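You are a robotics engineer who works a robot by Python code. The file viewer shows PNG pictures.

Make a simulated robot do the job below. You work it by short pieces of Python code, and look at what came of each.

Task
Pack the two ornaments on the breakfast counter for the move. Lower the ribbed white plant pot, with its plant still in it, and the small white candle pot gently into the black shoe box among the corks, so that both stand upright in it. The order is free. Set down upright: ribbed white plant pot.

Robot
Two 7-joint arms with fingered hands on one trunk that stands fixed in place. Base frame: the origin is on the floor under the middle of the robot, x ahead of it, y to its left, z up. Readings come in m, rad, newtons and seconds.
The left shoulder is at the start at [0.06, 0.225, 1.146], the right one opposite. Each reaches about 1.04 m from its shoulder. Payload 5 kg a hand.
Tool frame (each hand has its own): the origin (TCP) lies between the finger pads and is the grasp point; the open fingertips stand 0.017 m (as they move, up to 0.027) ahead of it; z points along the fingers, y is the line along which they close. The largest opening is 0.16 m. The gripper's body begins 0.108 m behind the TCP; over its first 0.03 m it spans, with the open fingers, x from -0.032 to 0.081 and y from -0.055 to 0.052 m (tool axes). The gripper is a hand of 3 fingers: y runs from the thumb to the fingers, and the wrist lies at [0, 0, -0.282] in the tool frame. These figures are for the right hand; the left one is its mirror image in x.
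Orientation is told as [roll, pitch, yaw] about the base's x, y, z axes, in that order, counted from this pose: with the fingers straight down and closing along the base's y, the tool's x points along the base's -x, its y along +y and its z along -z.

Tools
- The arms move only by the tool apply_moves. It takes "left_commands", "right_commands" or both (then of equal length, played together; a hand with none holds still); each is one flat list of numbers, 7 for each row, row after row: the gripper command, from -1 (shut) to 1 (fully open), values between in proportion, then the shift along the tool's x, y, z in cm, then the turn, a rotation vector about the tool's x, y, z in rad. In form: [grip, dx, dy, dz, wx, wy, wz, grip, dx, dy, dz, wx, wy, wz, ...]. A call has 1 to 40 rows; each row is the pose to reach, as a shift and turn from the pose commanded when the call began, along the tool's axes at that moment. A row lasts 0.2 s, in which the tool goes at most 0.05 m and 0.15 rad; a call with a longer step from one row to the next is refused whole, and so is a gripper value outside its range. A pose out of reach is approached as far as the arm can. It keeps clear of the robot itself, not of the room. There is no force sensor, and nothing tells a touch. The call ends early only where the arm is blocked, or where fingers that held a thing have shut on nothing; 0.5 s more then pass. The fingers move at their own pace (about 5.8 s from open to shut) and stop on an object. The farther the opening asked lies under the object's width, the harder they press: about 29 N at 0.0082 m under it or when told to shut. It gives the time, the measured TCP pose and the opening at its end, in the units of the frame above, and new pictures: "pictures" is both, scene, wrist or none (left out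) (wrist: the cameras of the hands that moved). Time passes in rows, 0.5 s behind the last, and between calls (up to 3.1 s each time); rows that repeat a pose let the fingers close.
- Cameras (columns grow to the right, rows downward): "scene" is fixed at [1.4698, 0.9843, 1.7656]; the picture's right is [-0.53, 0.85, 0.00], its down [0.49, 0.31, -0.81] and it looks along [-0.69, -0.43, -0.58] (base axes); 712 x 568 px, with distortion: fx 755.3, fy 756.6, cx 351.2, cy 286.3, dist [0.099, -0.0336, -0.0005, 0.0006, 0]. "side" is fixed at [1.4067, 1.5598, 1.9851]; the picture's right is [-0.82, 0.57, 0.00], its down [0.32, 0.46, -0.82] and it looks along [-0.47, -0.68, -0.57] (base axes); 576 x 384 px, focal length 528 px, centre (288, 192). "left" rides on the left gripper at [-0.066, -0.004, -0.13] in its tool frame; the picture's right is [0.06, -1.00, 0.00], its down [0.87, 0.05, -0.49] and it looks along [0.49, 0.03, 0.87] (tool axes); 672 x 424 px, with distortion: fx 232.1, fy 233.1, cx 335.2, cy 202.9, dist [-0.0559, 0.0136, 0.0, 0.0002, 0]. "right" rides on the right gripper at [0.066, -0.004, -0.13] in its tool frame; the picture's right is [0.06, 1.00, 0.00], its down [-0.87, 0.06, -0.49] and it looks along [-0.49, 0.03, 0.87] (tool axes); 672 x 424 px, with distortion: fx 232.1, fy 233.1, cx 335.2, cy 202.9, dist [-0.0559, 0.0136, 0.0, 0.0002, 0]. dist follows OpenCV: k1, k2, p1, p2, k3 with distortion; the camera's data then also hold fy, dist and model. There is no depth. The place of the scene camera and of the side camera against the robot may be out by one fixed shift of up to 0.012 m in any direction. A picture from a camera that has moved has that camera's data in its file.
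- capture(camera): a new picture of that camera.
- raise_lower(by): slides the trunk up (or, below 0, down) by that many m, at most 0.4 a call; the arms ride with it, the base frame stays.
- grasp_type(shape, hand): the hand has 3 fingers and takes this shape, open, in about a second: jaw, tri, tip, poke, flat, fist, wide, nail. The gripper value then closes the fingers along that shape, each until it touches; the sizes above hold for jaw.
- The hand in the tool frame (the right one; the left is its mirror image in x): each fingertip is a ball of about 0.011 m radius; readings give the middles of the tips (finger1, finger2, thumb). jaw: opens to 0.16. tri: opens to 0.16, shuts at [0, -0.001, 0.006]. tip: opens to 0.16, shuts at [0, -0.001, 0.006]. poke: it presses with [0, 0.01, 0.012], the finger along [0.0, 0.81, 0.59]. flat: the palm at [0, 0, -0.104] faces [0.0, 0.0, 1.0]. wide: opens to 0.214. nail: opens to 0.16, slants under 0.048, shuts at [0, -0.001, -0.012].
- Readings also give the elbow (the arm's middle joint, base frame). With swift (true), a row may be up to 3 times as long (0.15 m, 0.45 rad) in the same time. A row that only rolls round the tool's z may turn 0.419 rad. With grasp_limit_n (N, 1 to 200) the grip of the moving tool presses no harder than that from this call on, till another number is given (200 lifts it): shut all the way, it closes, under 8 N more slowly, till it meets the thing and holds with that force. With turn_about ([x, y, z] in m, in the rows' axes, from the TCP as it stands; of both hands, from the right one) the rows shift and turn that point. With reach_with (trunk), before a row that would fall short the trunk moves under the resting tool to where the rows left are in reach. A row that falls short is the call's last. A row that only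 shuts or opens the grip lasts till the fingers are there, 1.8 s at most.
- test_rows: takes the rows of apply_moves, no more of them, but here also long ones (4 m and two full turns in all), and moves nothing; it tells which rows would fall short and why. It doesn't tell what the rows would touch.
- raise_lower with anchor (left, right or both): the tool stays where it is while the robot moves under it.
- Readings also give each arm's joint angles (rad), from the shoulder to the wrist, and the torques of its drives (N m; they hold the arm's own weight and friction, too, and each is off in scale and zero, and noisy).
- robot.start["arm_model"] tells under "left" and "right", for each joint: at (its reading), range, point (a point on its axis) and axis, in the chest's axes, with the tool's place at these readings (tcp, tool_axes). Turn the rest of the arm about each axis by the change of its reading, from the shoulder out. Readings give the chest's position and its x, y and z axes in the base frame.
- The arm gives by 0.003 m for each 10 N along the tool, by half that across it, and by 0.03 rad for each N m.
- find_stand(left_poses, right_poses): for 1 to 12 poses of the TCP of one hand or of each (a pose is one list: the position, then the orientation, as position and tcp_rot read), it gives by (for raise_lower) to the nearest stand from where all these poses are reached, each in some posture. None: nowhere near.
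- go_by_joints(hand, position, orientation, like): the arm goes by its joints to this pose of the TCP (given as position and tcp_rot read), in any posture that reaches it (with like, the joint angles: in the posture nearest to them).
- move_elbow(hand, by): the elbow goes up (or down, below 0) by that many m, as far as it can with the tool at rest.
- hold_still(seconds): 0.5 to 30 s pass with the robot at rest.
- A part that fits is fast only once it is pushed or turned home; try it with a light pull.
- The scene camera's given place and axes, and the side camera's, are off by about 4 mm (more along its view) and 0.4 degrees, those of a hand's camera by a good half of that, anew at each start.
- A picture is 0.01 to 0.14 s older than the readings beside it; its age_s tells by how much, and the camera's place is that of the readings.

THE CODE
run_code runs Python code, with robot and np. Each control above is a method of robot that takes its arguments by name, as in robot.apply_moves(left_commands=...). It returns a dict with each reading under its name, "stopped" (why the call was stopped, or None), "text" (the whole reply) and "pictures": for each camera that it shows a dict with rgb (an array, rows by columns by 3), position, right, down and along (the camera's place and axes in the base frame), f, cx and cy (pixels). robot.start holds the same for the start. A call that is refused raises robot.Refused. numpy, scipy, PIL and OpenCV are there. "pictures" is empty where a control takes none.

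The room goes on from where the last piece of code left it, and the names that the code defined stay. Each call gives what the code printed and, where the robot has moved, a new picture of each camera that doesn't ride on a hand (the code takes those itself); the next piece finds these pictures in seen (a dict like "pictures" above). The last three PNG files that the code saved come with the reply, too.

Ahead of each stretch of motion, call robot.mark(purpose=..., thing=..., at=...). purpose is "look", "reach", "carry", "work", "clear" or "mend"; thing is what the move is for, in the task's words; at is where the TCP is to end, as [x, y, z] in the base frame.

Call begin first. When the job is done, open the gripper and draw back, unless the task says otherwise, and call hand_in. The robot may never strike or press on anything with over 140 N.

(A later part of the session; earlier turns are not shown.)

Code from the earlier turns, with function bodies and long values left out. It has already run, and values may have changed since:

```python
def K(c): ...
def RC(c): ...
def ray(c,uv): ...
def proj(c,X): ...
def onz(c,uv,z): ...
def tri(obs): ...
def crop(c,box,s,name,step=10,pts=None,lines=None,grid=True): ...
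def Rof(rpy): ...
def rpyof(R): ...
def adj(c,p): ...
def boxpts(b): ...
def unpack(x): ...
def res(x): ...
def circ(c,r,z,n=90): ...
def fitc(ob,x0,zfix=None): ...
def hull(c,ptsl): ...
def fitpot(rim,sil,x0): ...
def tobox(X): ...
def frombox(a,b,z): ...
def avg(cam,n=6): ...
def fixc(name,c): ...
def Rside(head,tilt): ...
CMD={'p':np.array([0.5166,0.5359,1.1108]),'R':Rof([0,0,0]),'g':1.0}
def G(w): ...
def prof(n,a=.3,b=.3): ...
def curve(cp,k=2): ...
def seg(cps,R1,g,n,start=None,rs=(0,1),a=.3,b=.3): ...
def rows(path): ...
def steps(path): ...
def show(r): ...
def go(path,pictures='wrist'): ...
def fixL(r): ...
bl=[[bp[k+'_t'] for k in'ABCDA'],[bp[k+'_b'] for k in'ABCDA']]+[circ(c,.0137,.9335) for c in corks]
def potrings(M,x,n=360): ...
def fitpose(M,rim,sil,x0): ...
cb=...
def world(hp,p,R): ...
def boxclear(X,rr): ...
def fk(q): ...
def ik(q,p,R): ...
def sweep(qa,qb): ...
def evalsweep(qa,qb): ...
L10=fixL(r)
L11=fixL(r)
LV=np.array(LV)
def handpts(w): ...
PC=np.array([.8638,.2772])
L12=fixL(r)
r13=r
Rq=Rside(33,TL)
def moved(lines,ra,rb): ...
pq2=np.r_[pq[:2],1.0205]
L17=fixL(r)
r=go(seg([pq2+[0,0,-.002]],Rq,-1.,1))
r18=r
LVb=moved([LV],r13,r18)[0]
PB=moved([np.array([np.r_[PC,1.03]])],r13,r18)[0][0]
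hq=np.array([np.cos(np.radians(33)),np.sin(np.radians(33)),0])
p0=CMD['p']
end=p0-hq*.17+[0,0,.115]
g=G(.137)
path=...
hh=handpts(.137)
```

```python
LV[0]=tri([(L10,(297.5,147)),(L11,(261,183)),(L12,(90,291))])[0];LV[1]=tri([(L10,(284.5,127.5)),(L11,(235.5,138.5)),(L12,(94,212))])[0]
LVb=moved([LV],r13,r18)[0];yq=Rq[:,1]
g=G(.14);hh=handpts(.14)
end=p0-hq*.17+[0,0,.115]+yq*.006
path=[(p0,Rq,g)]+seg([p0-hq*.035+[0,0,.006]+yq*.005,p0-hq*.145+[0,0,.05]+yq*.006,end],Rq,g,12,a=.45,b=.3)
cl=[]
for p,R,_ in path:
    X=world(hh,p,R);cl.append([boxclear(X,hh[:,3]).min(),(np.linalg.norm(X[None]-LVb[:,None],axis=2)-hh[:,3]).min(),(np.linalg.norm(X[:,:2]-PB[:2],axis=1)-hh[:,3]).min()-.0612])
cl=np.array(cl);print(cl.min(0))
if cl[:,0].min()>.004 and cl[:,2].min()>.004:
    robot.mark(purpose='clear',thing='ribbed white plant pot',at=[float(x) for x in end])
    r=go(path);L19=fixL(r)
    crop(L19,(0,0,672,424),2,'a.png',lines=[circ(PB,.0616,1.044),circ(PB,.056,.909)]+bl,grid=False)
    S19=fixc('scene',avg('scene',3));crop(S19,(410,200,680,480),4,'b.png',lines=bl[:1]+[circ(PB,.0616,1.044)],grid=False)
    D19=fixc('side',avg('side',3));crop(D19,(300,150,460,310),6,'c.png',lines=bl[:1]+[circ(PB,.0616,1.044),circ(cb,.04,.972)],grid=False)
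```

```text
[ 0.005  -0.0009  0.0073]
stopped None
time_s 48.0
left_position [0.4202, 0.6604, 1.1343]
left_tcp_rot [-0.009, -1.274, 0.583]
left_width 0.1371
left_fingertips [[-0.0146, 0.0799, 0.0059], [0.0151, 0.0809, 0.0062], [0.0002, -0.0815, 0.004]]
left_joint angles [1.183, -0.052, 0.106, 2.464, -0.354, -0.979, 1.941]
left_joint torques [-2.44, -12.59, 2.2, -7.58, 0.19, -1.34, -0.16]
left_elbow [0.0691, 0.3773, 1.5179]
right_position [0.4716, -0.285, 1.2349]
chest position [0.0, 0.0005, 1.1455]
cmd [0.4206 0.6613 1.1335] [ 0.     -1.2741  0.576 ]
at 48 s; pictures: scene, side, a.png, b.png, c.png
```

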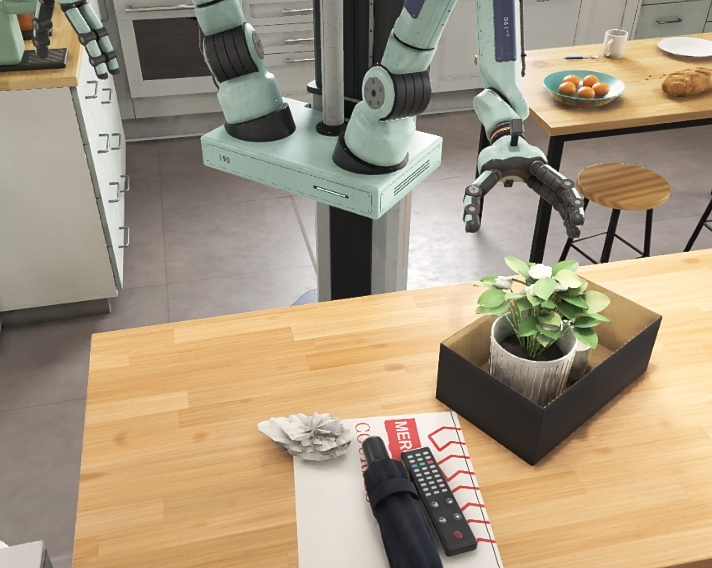

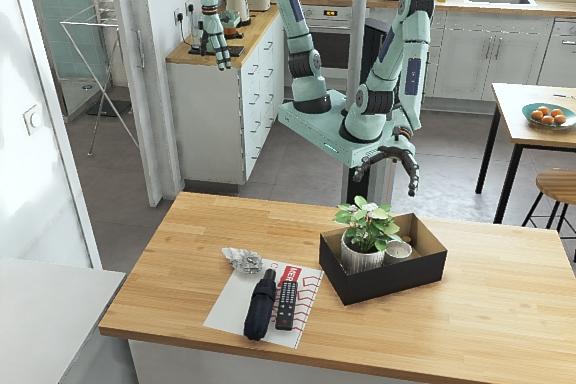

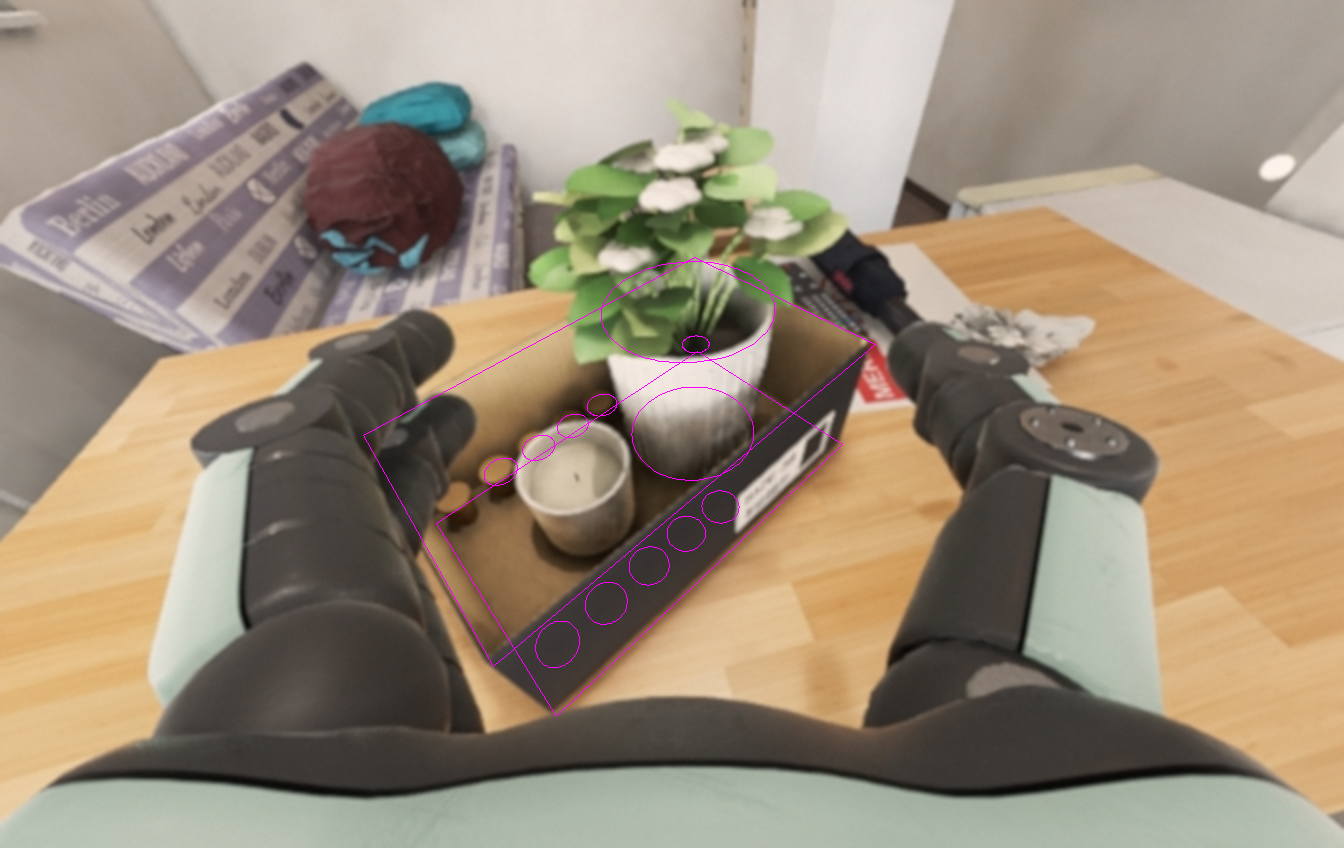

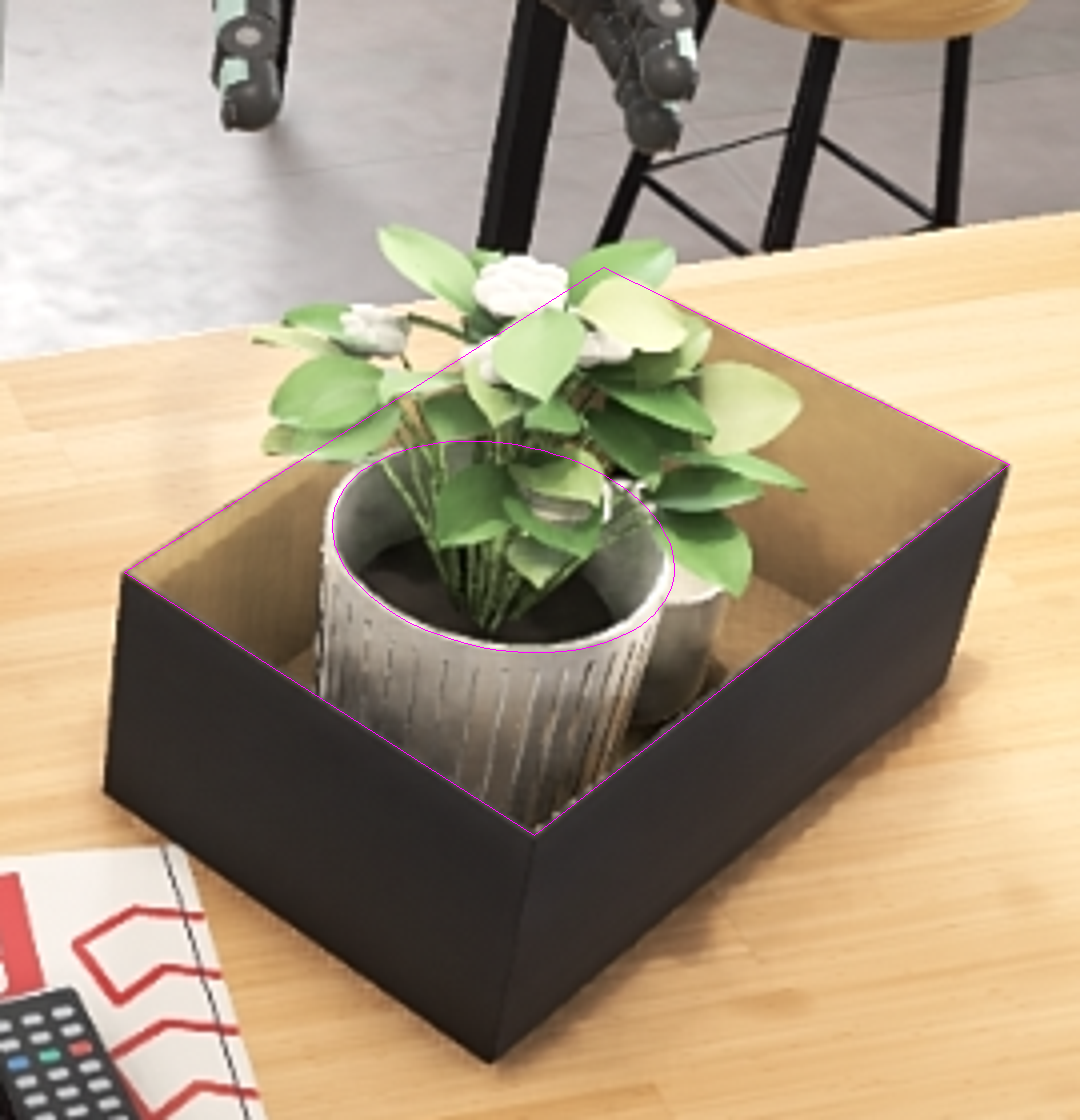

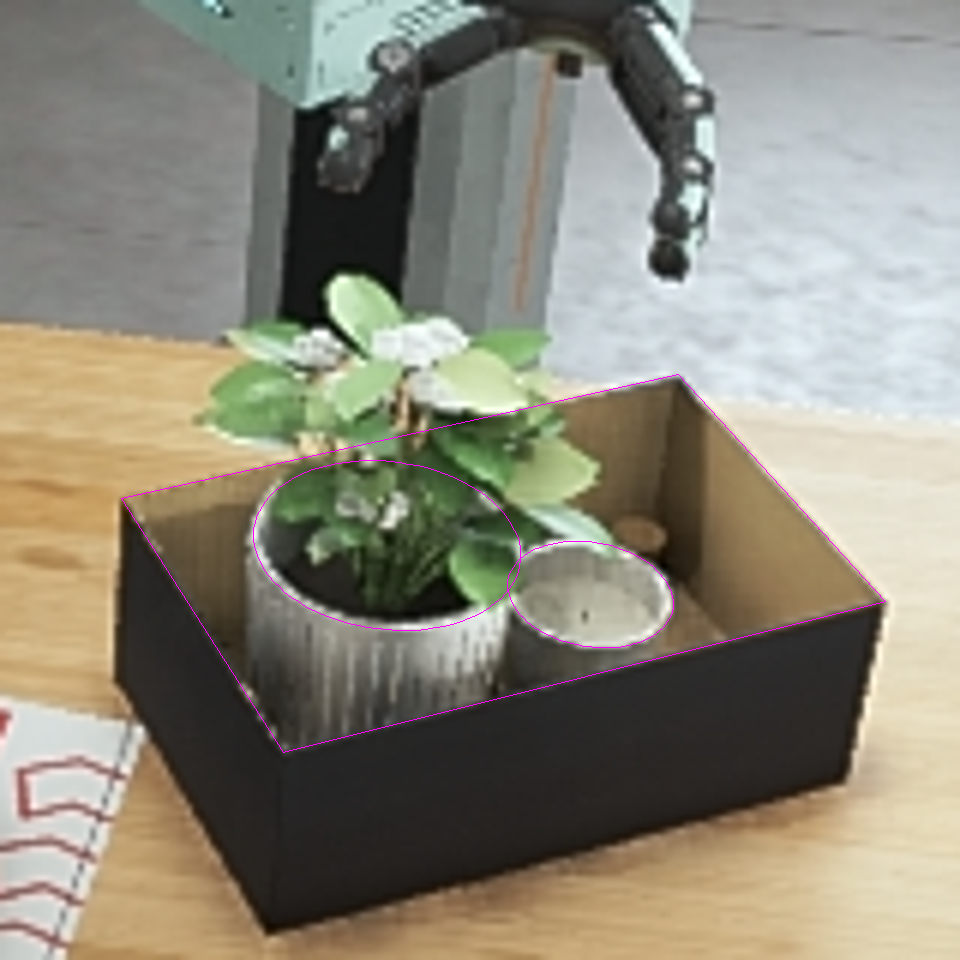

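Request:
hand_in()

```text
Handed in.
```

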